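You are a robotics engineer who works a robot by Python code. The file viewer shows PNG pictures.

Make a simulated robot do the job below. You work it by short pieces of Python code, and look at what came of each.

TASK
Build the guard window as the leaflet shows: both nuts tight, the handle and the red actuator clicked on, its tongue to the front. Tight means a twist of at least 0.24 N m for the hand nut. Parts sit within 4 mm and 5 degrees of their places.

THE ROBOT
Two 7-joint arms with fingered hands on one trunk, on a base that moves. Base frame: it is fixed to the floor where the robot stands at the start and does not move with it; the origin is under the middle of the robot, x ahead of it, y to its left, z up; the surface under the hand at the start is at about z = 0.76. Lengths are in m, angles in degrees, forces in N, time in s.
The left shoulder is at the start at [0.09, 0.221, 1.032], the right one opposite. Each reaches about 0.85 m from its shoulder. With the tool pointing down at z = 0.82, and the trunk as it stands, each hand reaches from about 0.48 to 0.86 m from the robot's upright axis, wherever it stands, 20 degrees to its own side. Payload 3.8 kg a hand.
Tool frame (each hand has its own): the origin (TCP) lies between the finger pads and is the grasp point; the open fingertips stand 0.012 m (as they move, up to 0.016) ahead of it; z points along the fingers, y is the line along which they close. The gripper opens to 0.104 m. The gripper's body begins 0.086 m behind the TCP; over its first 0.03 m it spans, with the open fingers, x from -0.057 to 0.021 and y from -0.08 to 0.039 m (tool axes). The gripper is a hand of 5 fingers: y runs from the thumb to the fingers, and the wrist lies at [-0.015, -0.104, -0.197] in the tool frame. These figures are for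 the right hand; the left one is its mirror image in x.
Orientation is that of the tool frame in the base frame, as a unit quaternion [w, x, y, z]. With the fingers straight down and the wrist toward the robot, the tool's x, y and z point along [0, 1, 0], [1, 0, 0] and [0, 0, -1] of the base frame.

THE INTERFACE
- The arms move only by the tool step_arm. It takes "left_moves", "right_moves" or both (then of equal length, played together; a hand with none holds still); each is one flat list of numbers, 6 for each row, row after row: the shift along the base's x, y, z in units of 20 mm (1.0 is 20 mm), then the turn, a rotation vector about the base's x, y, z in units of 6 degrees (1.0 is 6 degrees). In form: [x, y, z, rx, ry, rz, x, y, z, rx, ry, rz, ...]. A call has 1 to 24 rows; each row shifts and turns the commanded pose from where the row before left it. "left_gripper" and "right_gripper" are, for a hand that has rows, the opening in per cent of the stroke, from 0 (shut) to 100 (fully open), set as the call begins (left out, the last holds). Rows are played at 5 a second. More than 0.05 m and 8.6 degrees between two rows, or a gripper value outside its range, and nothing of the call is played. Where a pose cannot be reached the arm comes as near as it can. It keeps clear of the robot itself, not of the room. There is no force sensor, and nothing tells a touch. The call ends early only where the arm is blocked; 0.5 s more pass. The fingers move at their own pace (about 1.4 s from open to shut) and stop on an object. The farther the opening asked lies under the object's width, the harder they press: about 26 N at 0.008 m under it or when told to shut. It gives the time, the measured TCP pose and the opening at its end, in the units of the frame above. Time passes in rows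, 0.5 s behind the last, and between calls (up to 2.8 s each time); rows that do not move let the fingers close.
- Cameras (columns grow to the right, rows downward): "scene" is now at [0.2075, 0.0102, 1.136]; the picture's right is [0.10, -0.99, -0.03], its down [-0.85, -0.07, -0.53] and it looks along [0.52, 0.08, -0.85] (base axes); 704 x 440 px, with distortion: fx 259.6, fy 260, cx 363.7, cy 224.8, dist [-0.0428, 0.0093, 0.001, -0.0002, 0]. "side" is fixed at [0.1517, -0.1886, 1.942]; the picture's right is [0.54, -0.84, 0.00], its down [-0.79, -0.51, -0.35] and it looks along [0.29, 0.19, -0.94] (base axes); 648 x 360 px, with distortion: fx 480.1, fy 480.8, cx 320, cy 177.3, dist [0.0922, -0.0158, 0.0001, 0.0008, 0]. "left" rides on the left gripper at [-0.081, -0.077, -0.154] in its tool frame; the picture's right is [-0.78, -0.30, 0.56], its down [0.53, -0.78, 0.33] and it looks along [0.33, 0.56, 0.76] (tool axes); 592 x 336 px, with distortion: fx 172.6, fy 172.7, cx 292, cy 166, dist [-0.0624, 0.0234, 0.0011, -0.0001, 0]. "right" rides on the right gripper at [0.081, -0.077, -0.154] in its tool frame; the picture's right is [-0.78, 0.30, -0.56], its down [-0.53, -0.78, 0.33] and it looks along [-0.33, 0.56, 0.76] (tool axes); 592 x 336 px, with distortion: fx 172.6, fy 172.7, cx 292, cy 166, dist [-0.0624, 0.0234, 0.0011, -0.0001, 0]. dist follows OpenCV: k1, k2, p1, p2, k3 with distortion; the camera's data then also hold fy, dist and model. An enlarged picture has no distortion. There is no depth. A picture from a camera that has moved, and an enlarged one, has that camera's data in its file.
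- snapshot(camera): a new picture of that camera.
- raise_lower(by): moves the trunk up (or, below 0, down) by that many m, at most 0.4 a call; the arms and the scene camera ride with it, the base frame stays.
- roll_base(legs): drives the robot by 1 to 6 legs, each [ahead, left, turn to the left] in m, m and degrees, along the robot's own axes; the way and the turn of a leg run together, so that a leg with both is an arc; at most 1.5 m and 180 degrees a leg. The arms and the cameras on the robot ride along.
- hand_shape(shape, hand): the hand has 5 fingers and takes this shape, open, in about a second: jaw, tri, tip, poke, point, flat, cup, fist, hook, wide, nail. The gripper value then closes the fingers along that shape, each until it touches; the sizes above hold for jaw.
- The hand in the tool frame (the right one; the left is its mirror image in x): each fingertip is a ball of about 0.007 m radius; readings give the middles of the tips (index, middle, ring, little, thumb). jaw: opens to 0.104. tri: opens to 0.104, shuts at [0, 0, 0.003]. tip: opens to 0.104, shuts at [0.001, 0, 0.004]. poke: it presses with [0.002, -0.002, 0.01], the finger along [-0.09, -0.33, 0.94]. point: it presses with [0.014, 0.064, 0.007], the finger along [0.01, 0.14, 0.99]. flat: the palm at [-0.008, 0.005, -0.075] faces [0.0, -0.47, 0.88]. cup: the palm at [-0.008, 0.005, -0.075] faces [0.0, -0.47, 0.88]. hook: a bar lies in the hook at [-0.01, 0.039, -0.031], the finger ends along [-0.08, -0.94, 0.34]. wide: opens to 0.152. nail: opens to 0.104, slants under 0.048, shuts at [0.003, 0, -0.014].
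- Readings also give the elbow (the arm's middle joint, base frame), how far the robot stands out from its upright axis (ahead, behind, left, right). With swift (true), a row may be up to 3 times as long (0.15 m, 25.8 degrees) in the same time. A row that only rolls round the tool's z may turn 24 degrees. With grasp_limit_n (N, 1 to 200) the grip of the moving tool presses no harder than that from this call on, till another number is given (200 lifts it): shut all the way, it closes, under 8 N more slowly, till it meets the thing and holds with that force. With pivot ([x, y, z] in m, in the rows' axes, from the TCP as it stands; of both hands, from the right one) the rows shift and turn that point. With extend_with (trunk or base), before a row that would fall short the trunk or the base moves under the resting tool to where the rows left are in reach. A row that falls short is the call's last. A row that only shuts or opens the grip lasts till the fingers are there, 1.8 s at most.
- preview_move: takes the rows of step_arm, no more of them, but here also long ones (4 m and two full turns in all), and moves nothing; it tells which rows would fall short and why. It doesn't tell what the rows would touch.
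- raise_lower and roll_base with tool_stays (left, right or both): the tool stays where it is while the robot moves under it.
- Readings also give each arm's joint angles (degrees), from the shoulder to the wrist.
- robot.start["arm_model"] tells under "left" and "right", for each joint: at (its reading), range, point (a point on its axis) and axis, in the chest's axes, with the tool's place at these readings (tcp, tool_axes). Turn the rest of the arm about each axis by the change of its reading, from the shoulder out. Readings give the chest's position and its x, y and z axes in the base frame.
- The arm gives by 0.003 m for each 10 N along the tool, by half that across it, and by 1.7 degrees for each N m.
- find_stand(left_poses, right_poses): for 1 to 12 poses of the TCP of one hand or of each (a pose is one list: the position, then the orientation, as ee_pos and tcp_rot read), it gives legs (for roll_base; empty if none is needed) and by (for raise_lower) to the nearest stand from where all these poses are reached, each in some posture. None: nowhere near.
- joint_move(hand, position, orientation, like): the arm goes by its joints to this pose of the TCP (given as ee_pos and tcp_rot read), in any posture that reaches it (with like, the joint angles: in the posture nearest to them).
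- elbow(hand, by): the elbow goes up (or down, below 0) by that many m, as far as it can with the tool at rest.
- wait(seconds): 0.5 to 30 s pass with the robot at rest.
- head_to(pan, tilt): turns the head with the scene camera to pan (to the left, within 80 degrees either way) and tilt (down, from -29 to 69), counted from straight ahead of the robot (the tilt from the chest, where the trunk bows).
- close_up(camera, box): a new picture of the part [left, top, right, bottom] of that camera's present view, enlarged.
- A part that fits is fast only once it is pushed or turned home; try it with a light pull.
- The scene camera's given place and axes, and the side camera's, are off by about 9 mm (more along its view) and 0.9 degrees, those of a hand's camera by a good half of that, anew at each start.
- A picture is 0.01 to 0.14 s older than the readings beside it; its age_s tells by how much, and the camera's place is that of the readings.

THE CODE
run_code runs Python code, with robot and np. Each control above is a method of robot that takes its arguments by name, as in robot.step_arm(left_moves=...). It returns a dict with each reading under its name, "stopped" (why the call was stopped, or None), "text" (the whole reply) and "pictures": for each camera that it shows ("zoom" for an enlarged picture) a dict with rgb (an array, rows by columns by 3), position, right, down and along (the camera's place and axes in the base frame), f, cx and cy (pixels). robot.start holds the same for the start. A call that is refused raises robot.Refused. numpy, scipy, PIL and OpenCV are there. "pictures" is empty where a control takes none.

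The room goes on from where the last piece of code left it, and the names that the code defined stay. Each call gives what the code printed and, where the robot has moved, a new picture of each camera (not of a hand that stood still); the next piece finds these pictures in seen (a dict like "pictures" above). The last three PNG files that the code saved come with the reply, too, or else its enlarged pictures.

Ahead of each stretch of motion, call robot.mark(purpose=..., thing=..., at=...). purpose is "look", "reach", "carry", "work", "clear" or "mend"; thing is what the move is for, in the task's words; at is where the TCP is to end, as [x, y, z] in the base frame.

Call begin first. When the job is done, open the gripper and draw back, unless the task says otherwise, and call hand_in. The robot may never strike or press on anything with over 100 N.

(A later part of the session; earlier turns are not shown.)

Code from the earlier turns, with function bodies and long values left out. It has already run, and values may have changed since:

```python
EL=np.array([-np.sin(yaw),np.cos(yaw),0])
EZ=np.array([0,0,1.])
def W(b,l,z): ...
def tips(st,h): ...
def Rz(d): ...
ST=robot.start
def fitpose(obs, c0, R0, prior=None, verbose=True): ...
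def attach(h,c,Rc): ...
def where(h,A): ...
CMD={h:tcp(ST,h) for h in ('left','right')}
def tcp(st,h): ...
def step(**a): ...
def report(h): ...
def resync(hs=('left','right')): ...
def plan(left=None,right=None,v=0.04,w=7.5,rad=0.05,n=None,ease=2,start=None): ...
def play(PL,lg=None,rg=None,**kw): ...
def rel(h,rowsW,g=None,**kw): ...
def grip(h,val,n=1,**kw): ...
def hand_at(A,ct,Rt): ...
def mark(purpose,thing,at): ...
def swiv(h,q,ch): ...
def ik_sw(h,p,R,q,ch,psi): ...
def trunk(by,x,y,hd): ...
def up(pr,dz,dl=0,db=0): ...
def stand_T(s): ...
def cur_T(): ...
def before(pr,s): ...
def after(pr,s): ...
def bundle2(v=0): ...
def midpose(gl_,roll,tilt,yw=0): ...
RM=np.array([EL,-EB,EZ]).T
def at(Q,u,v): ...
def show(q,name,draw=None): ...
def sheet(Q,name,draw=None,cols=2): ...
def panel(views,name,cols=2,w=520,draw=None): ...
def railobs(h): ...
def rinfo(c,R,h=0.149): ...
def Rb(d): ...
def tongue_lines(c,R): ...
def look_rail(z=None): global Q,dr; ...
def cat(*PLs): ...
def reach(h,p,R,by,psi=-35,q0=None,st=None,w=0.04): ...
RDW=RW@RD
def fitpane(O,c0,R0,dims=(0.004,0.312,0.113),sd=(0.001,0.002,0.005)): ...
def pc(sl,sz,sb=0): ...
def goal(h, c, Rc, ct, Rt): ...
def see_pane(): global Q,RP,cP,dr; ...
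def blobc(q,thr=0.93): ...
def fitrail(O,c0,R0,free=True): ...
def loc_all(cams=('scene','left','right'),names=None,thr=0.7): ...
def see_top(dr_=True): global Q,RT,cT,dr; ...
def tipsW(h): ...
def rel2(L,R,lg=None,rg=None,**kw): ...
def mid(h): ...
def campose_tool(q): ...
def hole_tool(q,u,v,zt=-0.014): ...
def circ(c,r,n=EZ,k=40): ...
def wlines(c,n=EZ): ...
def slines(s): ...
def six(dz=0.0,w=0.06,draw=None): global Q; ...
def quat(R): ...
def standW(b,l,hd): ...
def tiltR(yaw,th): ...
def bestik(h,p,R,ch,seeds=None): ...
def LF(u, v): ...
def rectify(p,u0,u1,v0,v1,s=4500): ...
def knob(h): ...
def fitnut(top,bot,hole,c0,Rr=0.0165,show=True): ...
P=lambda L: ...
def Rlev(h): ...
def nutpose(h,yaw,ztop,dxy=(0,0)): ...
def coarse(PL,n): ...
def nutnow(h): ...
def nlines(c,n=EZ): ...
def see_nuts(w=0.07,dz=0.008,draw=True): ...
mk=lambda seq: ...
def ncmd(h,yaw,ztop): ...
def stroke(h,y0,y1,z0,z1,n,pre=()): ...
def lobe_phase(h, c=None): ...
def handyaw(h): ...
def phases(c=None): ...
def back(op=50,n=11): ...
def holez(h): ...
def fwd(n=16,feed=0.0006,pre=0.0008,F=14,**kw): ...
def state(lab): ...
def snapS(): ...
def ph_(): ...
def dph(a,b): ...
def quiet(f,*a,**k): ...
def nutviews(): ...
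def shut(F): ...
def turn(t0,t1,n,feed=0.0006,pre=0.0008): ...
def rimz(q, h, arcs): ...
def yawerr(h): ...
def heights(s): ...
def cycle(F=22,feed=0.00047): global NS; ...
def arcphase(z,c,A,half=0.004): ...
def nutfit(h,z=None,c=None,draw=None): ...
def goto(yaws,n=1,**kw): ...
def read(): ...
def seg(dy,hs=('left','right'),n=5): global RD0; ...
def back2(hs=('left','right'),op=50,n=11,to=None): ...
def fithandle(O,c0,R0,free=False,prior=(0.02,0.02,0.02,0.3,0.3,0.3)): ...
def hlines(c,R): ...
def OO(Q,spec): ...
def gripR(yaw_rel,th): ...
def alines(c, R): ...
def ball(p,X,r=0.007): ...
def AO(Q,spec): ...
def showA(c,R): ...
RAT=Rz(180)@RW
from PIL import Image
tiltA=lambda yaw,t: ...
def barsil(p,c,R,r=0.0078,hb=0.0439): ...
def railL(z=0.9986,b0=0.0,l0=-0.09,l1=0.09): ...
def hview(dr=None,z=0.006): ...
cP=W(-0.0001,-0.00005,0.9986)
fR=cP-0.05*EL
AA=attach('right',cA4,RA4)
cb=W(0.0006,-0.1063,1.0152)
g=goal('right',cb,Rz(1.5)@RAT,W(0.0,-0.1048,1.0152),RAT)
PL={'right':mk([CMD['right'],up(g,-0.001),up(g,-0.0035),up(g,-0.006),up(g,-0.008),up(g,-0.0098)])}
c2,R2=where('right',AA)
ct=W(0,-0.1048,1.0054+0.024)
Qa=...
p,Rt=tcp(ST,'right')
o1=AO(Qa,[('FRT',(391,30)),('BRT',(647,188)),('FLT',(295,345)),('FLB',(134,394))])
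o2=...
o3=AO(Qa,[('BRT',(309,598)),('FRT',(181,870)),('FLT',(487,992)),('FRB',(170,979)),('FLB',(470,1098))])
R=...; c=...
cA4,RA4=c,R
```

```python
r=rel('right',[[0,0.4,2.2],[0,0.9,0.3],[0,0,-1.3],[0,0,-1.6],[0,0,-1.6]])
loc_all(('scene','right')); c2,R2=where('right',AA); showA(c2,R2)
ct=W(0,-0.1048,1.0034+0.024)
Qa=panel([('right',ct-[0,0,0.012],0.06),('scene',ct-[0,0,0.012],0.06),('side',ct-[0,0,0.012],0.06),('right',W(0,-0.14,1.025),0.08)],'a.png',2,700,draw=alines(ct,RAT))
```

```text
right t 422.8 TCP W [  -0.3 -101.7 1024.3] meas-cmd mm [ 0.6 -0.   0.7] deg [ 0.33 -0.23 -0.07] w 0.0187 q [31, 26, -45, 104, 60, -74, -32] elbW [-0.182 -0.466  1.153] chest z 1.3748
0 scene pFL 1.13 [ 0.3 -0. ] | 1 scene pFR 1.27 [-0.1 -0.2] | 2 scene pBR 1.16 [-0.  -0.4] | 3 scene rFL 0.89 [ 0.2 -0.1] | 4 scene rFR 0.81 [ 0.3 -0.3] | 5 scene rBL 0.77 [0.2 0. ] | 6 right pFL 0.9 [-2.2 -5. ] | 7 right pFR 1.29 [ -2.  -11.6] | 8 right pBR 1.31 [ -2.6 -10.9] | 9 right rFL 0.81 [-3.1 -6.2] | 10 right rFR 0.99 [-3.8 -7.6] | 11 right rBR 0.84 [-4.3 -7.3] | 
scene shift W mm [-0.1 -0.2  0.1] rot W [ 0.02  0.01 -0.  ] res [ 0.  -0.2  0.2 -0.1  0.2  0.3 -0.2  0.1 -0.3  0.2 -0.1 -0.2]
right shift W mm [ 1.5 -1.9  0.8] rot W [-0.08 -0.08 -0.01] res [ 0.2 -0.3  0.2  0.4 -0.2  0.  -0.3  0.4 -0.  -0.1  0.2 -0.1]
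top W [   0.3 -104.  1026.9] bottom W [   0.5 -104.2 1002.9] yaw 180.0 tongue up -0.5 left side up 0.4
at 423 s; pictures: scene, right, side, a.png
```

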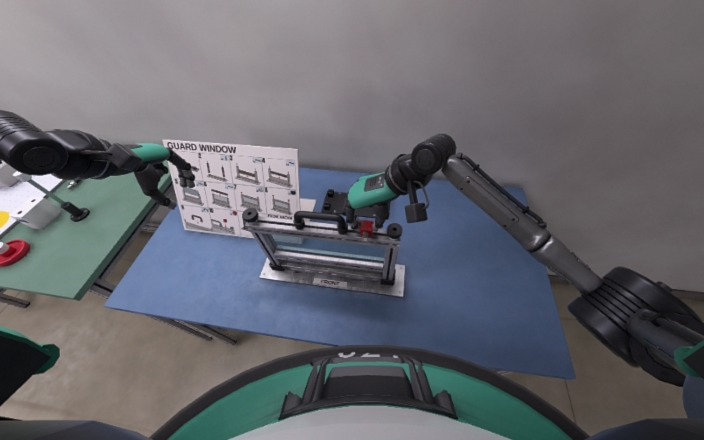

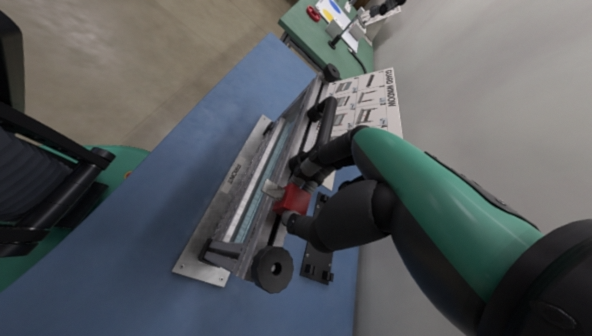

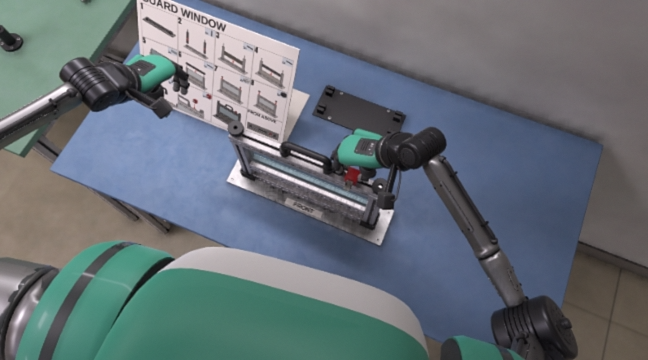

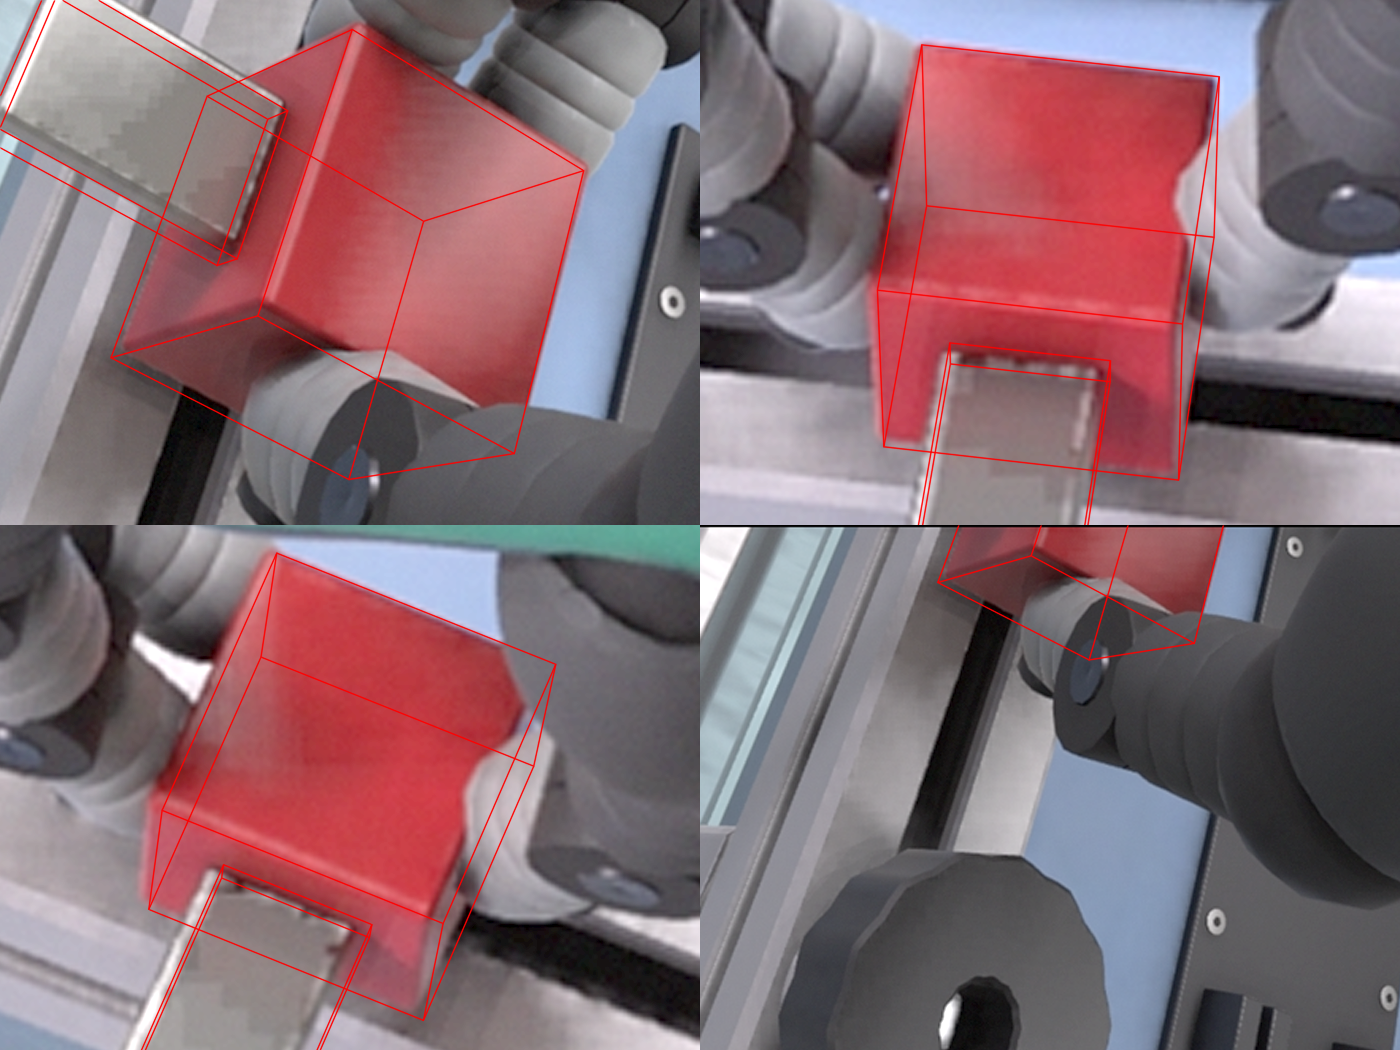

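```python
mark('work','red actuator',CMD['right'][0]-[0,0,0.007])
r=rel('right',[[0,-0.4,-2.5],[0,0,-2.5],[0,0,-2],[0,0,-2],[0,0,-2],[0,0,0]],g=0,grasp_limit_n=20)
p,Rt=tcp(ST,'right'); print(((np.array(tips(ST,'right'))-p)@Rt*1000).round(1))
loc_all(('scene','right')); c2,R2=where('right',AA); showA(c2,R2)
ct=W(0,-0.1048,0.9986+0.024)
def aview(): return panel([('right',ct-[0,0,0.012],0.06),('scene',ct-[0,0,0.012],0.06),('side',ct-[0,0,0.012],0.06),('scene',ct-[0,0,0.0],0.16)],'a.png',2,700,draw=alines(ct,RAT)+railL(l0=-0.145,l1=-0.12))
Qa=aview()
```

```text
right t 424.2 TCP W [  -0.9 -102.5 1017.6] meas-cmd mm [-0.  -0.4  5. ] deg [ 0.67 -0.4  -0.05] w 0.0153 q [30, 26, -45, 103, 60, -73, -33] elbW [-0.186 -0.466  1.154] chest z 1.3732
[[  7.8  12.    3.2]
 [ -7.8  13.1   3.3]
 [-25.1  -3.7 -65.5]
 [-36.   -4.1 -70.6]
 [  0.  -17.7   2.5]]
0 scene pFL 1.16 [0.5 0.1] | 1 scene pFR 1.27 [ 0.1 -0.1] | 2 scene pBR 1.15 [ 0.1 -0.3] | 3 scene rFL 0.85 [ 0.3 -0.1] | 4 scene rBL 0.84 [0.3 0.1] | 5 right pFL 0.86 [-3.7 -4.8] | 6 right pFR 1.29 [-4.1 -9.8] | 7 right pBR 1.3 [-4.6 -9.6] | 8 right rFL 0.78 [-4.4 -5.8] | 9 right rFR 0.99 [-5.3 -7. ] | 10 right rBR 0.85 [-5.7 -7. ] | 
scene shift W mm [-0.1 -0.1  0.2] rot W [ 0.02  0.01 -0.  ] res [-0.  -0.2  0.2 -0.1  0.1  0.3 -0.2  0.2 -0.1 -0.1]
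right shift W mm [ 1.5 -1.3  1. ] rot W [-0.08 -0.13 -0.06] res [ 0.1 -0.2 -0.   0.1  0.   0.  -0.4  0.5  0.3 -0.1  0.3 -0.1]
top W [   0.3 -104.3 1019.7] bottom W [   0.6 -104.3  995.7] yaw 180.0 tongue up -0.7 left side up -0.0
at 424 s; pictures: scene, right, side, a.png
```

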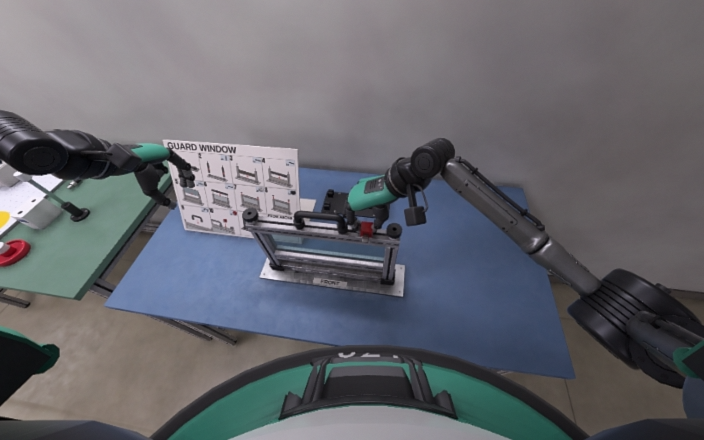

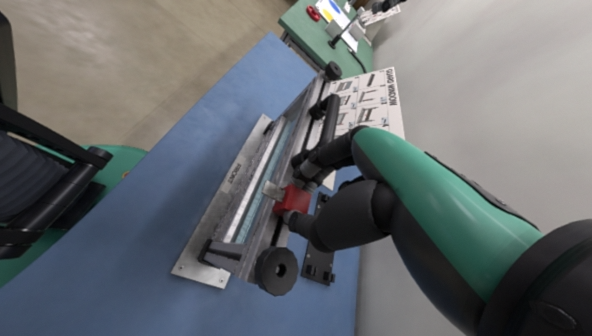

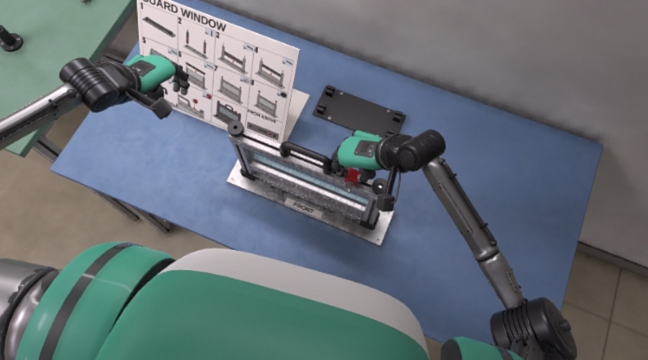

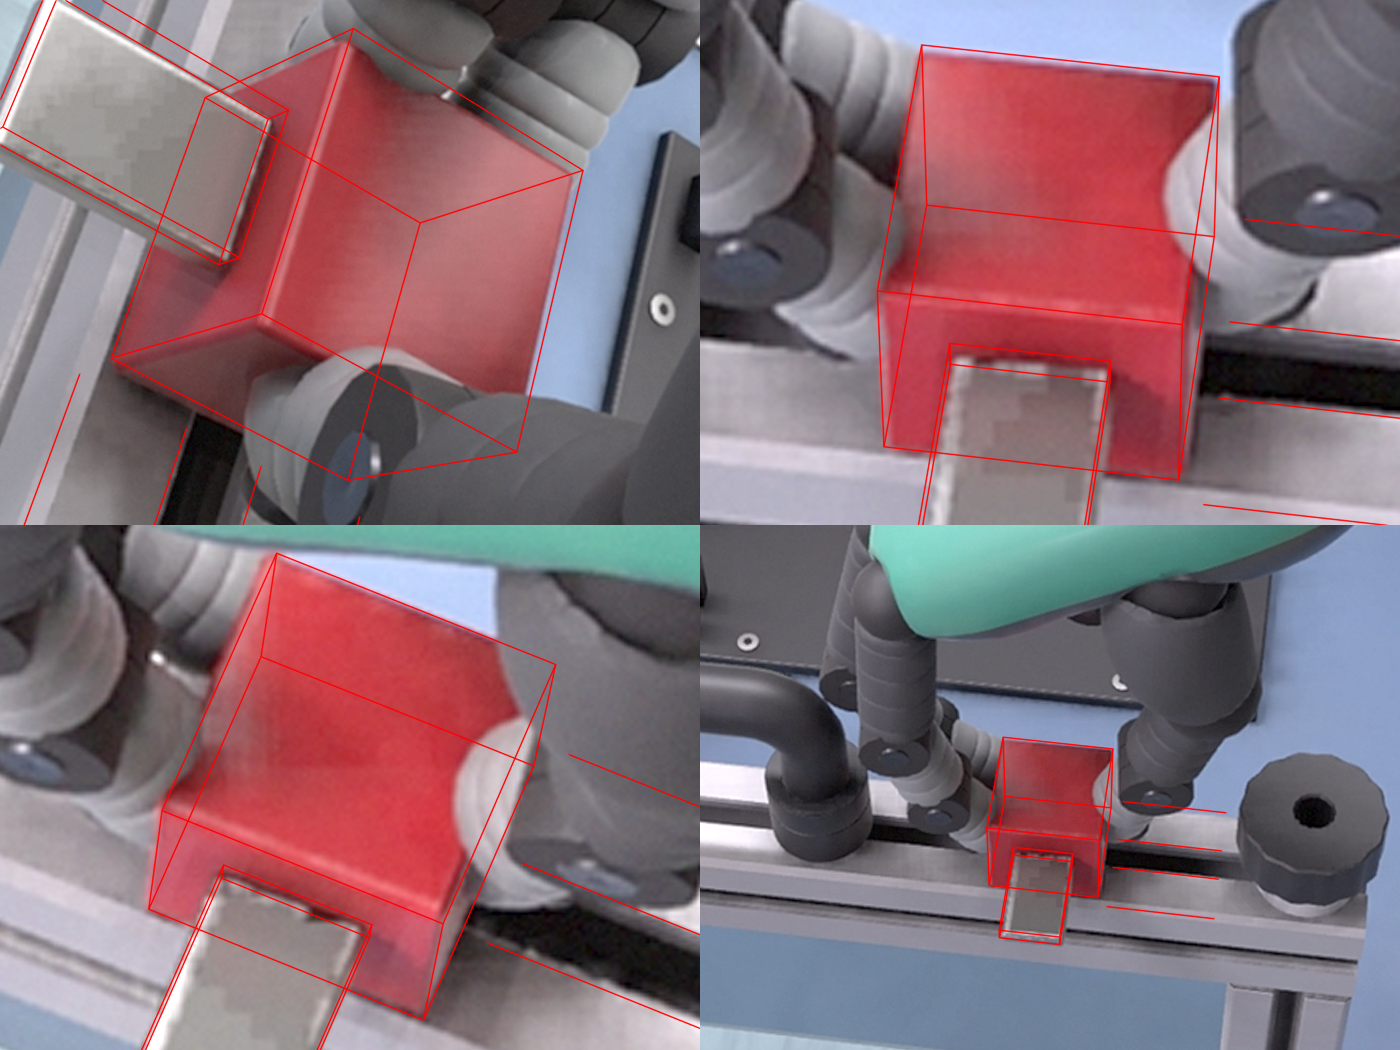

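```python
r=rel('right',[[0,0,-2],[0,0,0],[0,0,3.5],[0,0,3.5],[0,0,3.5]])
p,Rt=tcp(ST,'right'); print(((np.array(tips(ST,'right'))-p)@Rt*1000).round(1))
loc_all(('scene','right')); c2,R2=where('right',AA); showA(c2,R2)
Qa=aview()
```

```text
right t 425.6 TCP W [  -0.5 -101.1 1020.1] meas-cmd mm [ 0.4  1.  -1. ] deg [ 0.36 -0.09 -0.14] w 0.0137 q [30, 26, -45, 103, 60, -74, -32] elbW [-0.182 -0.466  1.151] chest z 1.3735
[[  9.   11.9   4.4]
 [ -8.2  13.9   2.9]
 [-25.1  -3.7 -65.5]
 [-36.   -4.1 -70.6]
 [  0.  -17.7   2.5]]
0 scene pFL 1.13 [0.5 0.1] | 1 scene pFR 1.29 [ 0.1 -0.1] | 2 scene pBR 1.17 [ 0.1 -0.3] | 3 scene rFL 0.89 [ 0.3 -0. ] | 4 scene rBL 0.81 [0.2 0.1] | 5 right pFL 0.89 [-0.2 -8.5] | 6 right pFR 1.28 [  1.9 -14.8] | 7 right pBR 1.31 [  1.3 -14.2] | 8 right rFL 0.82 [-0.7 -9.2] | 9 right rFR 0.99 [ -0.9 -10.8] | 10 right rBR 0.83 [ -1.5 -10.5] | 
scene shift W mm [-0.1 -0.1  0.2] rot W [ 0.02  0.   -0.01] res [-0.  -0.1  0.1 -0.1  0.1  0.3 -0.1  0.1 -0.1 -0.1]
right shift W mm [ 1.1 -2.3 -0.3] rot W [-0.17 -0.08 -0.1 ] res [ 0.1  0.   0.2  0.3 -0.3 -0.2 -0.1  0.5 -0.   0.   0.3 -0.2]
top W [   0.3 -103.5 1022.1] bottom W [   0.4 -103.6  998.1] yaw 179.9 tongue up -0.3 left side up 0.4
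at 426 s; pictures: scene, side, a.png
```

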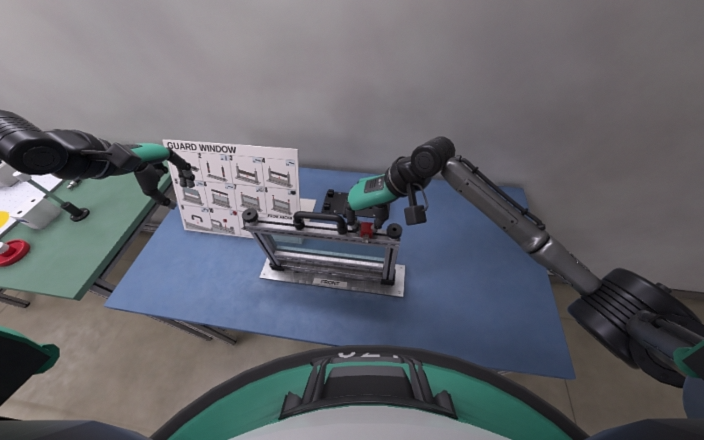

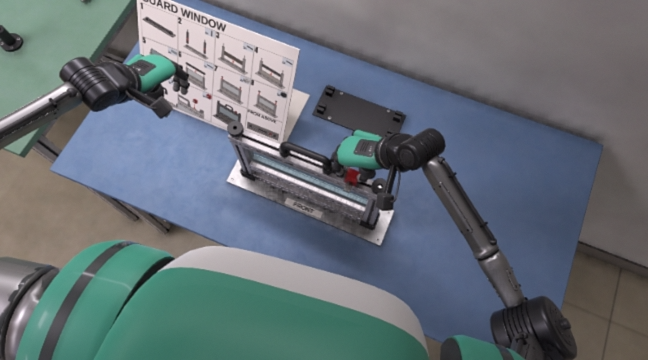

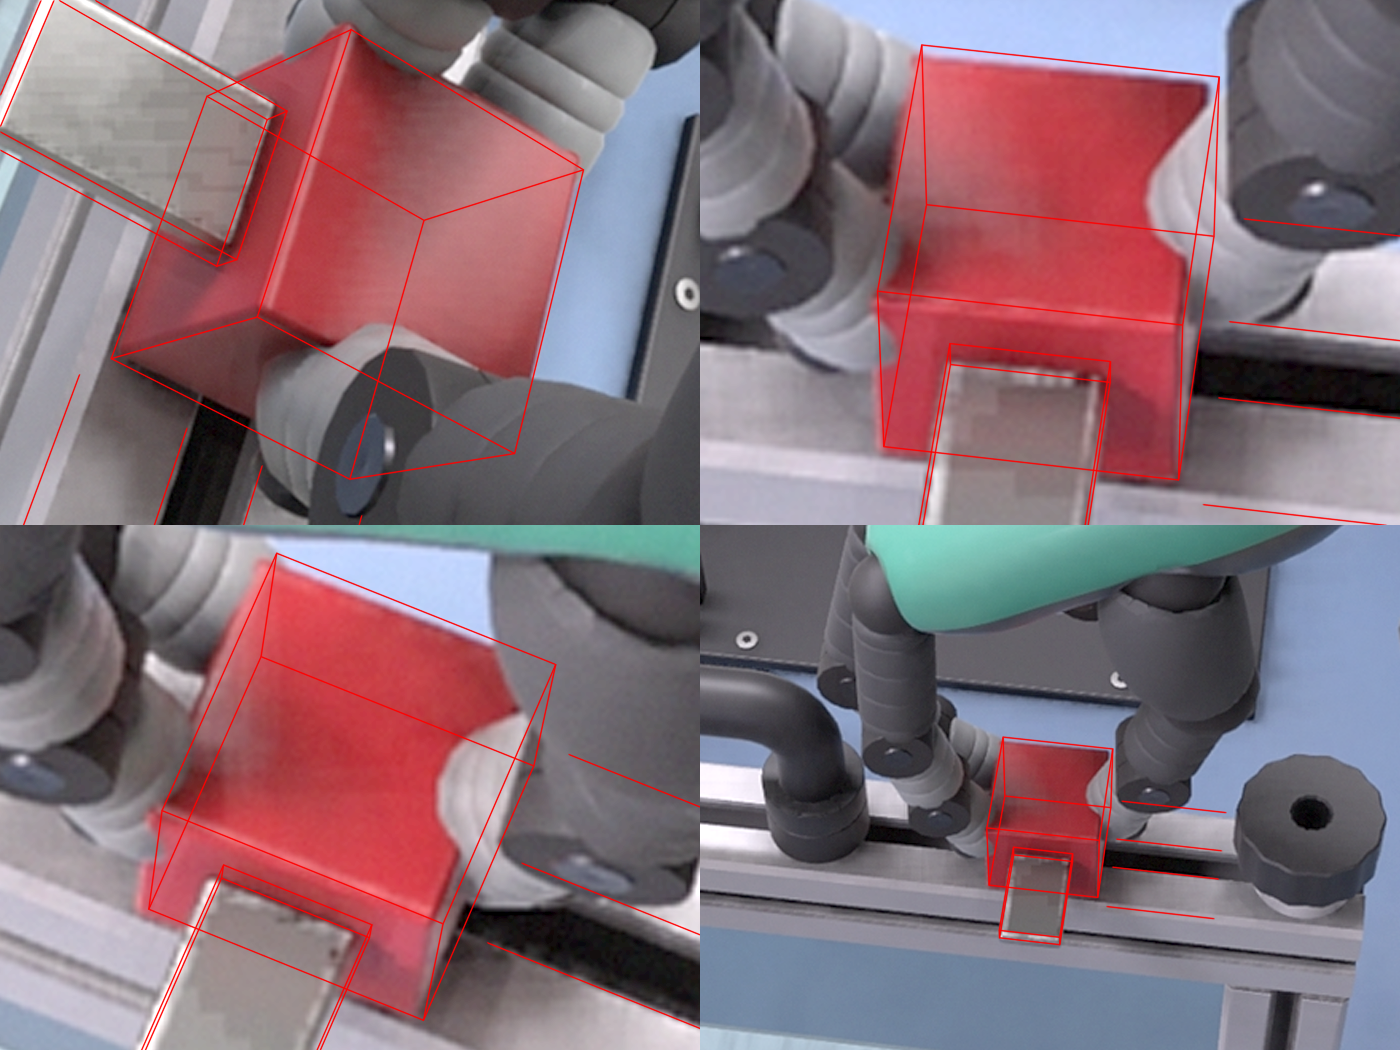

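```python
pE=W(-0.07,-0.31,1.12)
mark('clear','red actuator',pE)
r=rel('right',[[0,-1.2,-1.2],[0,0,0],[0,0,0],[0,0,4],[0,0,11],[0,-1,17],[0,-3,20]],g=30,grasp_limit_n=200)
print(r['stopped'])
if not r['stopped']:
    p0,R0=CMD['right']
    PL=plan(right=[(p0+[0,0,0.03]-0.04*EL,R0),(pE,Rz(55)@RDW)],v=0.035,w=7,rad=0.04)
    r=play(PL,rg=80); print(r['stopped'])
loc_all(('scene',))
Qa=panel([('scene',W(0,0,0.92),0.5),('side',W(0,0,0.92),0.5)],'b.png',2,800,draw=None)
Qb=panel([('scene',ct-[0,0,0.012],0.07),('side',ct-[0,0,0.012],0.07),('scene',cP+[0,0,0.025],0.16),('side',cP+[0,0,0.025],0.16)],'a.png',2,700,draw=alines(ct,RAT)+hlines(cP,RM))
```

```text
right t 427.4 TCP W [   0.  -105.9 1073.4] meas-cmd mm [0.9 1.4 1.5] deg [ 0.33 -0.21 -0.04] w 0.0302 q [34, 27, -42, 108, 63, -79, -28] elbW [-0.169 -0.468  1.166] chest z 1.3736
None
right t 429.7 TCP W [ -64.4 -302.5 1121. ] meas-cmd mm [5.6 7.5 1. ] deg [ 0.45 -0.28  1.37] w 0.0833 q [-16, 62, 9, 144, 69, -69, -4] elbW [-0.325 -0.637  1.236] chest z 1.3733
None
0 scene pFL 1.17 [0.4 0.1] | 1 scene pFR 1.22 [ 0.1 -0.2] | 2 scene pBR 1.2 [ 0.  -0.4] | 3 scene rFL 0.89 [ 0.2 -0.1] | 4 scene rFR 0.79 [ 0.4 -0.3] | 5 scene rBL 0.84 [0.2 0. ] | 6 scene rBR 0.86 [ 0.4 -0.2] | 
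scene shift W mm [-0.  -0.2  0.1] rot W [0.02 0.01 0.  ] res [ 0.  -0.3  0.2 -0.1  0.3  0.3  0.   0.  -0.3  0.2 -0.  -0.2 -0.3  0.1]
at 430 s; pictures: scene, right, side, b.png, a.png
```

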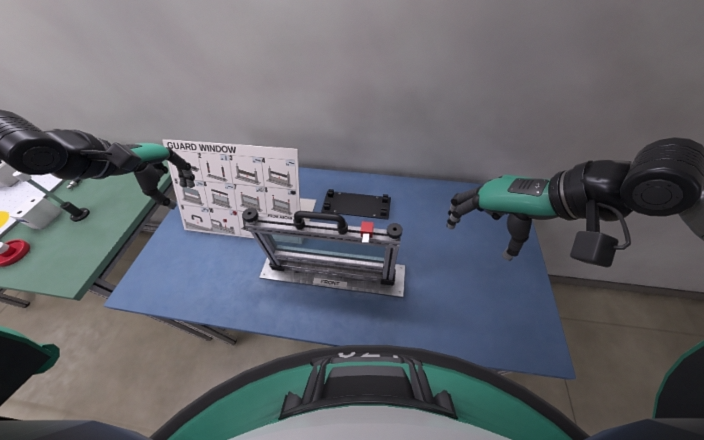

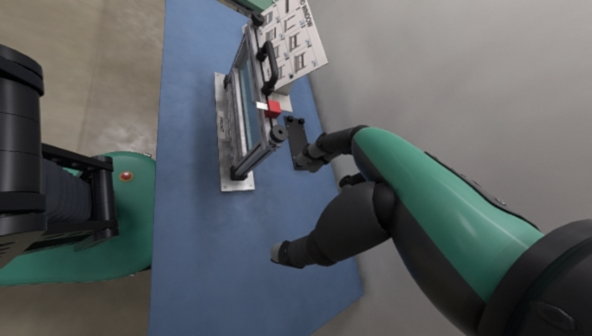

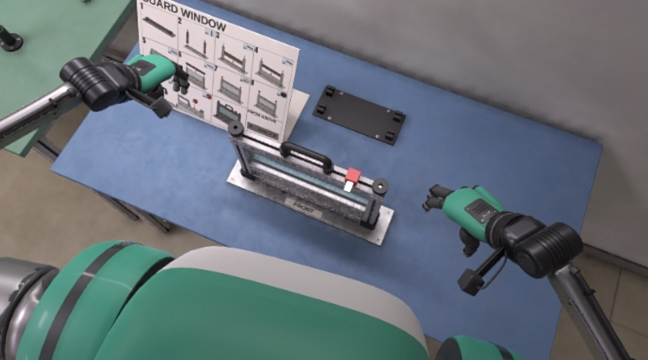

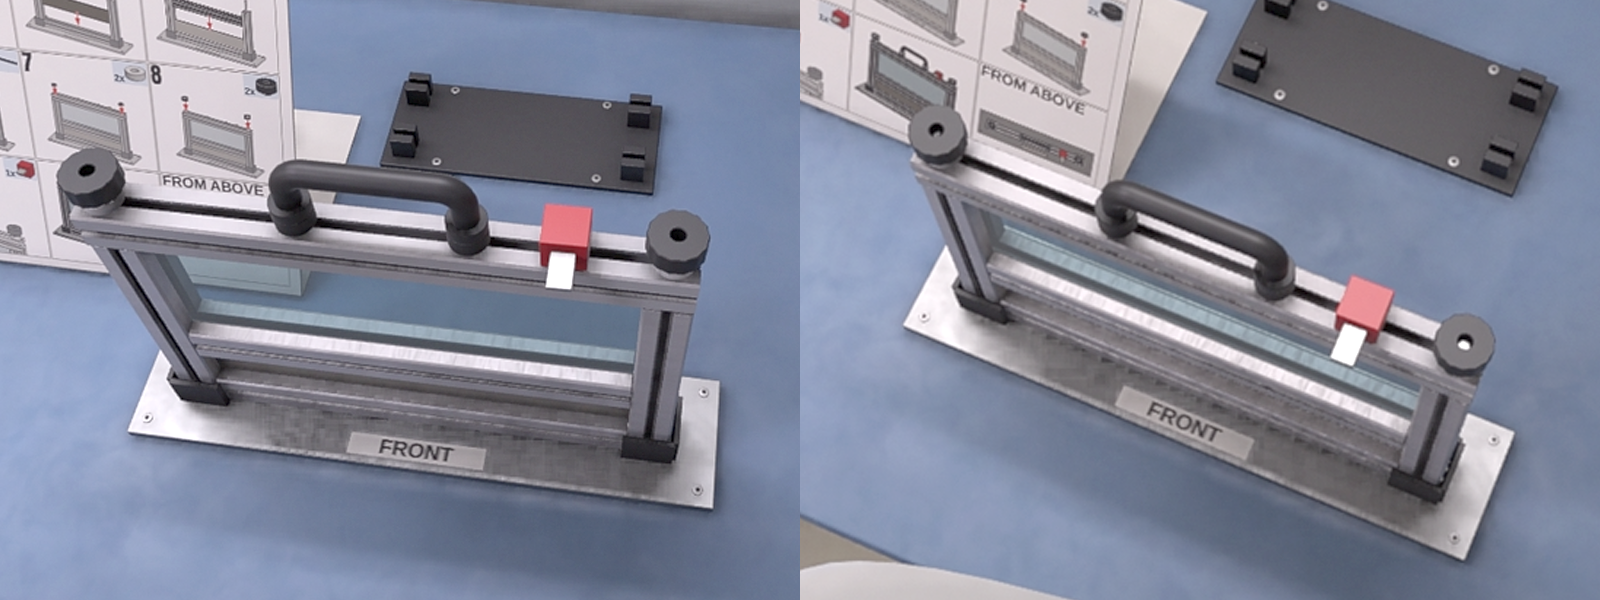

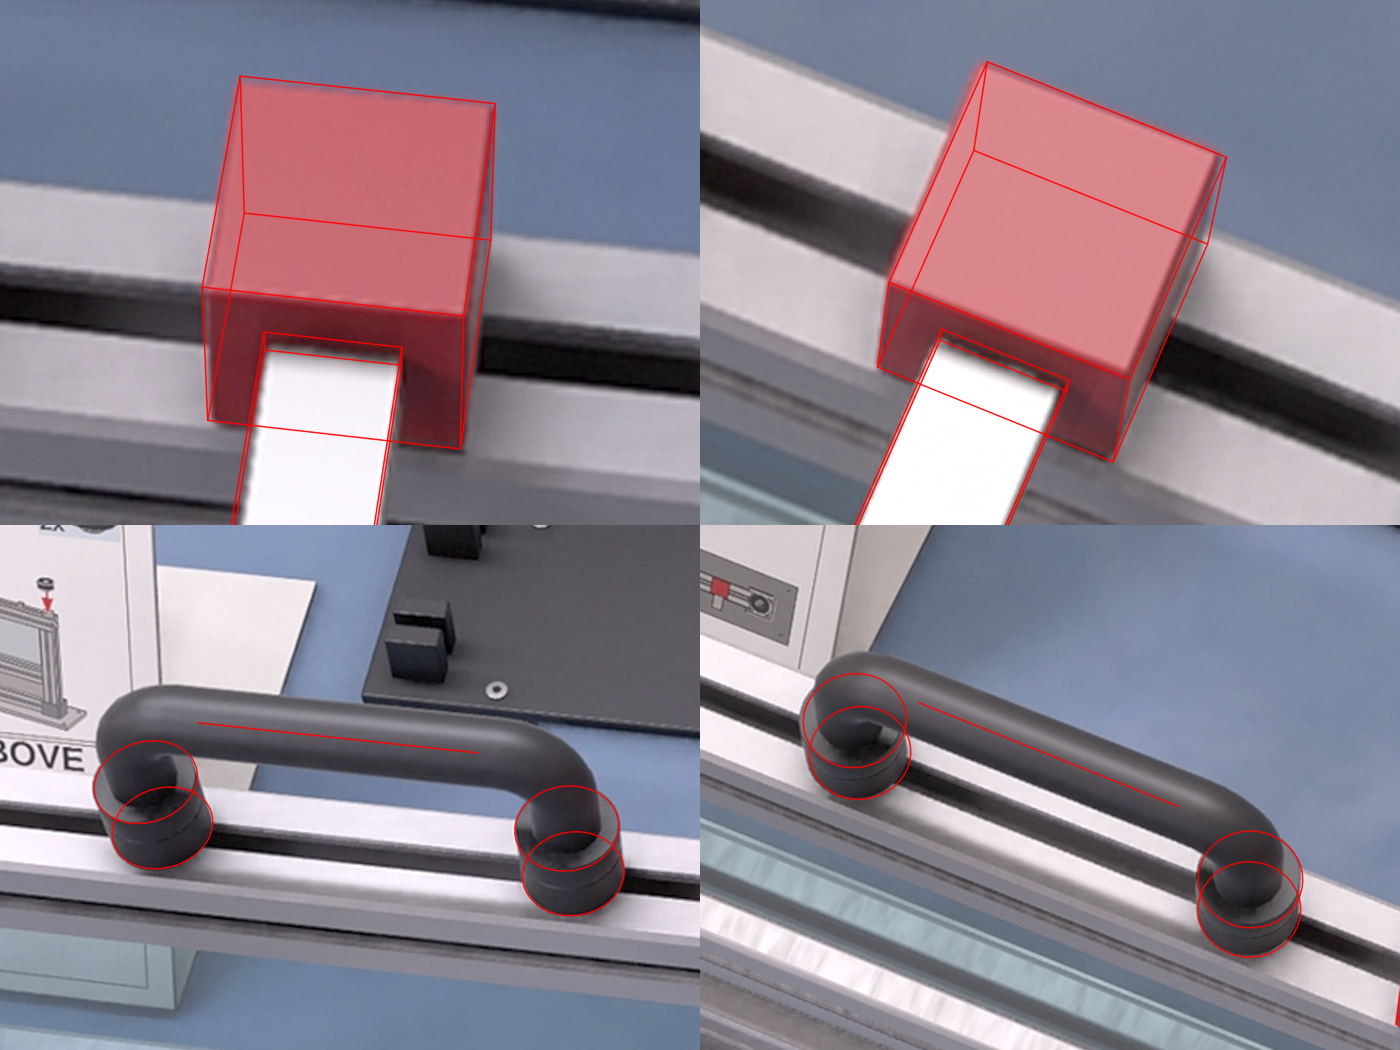

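```python
NL=[circ(W(0,s*0.165,1.0247),0.017,EZ) for s in (1,-1)]+[circ(W(0,s*0.165,1.0247),0.004,EZ) for s in (1,-1)]
Qn=panel([('scene',W(0,0.165,1.012),0.07),('scene',W(0,-0.165,1.012),0.07),('left',W(0,0.165,1.012),0.07),('right',W(0,-0.165,1.012),0.07)],'a.png',2,600,draw=NL)
z=robot.close_up(camera='right',box=[190,20,330,200])['pictures']['zoom']; Image.fromarray(z['rgb']).save('b.png')
```

```text
at 430 s; pictures: a.png, b.png
```

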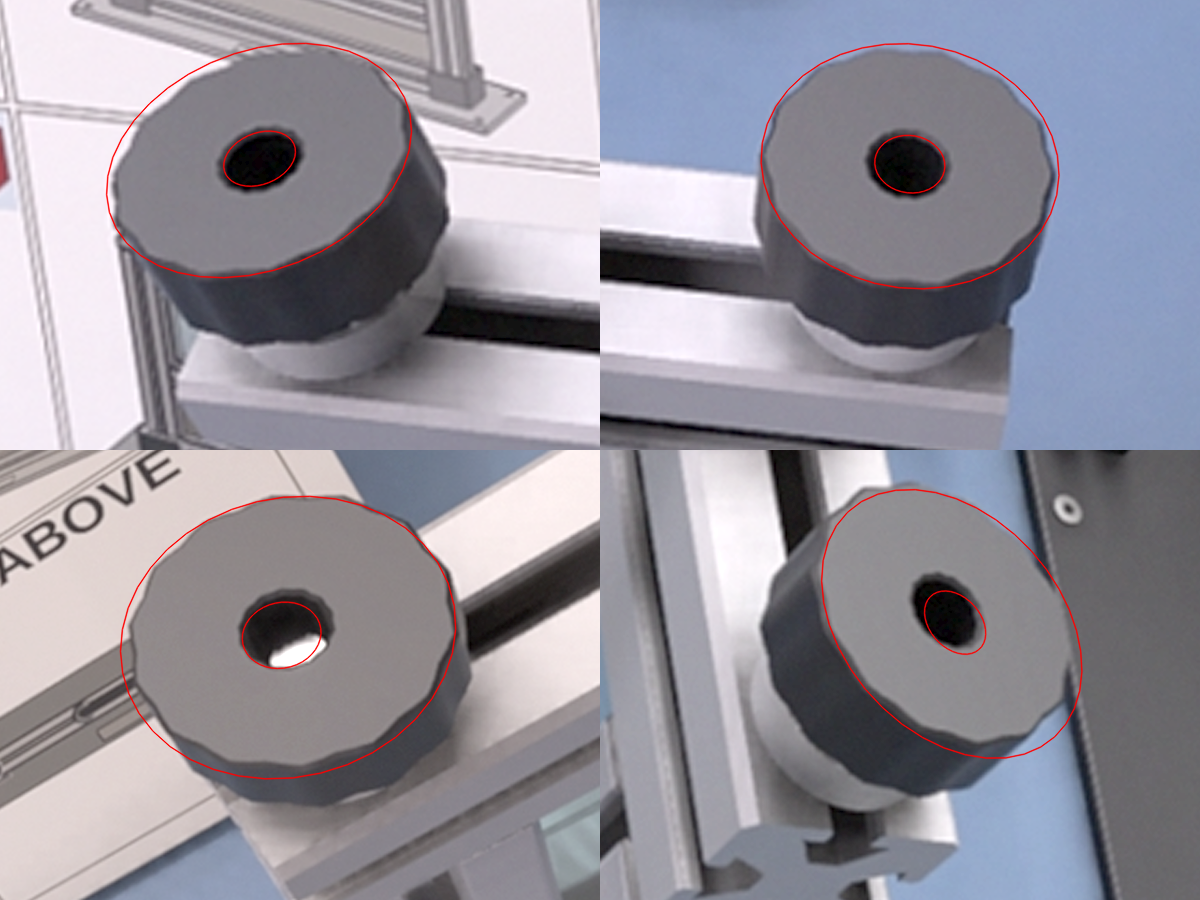

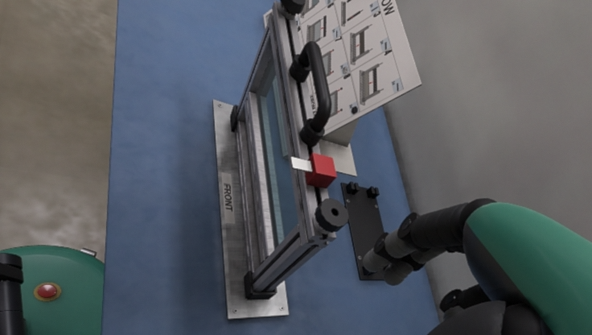

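Request:
hand_in()

```text
Handed in.
```

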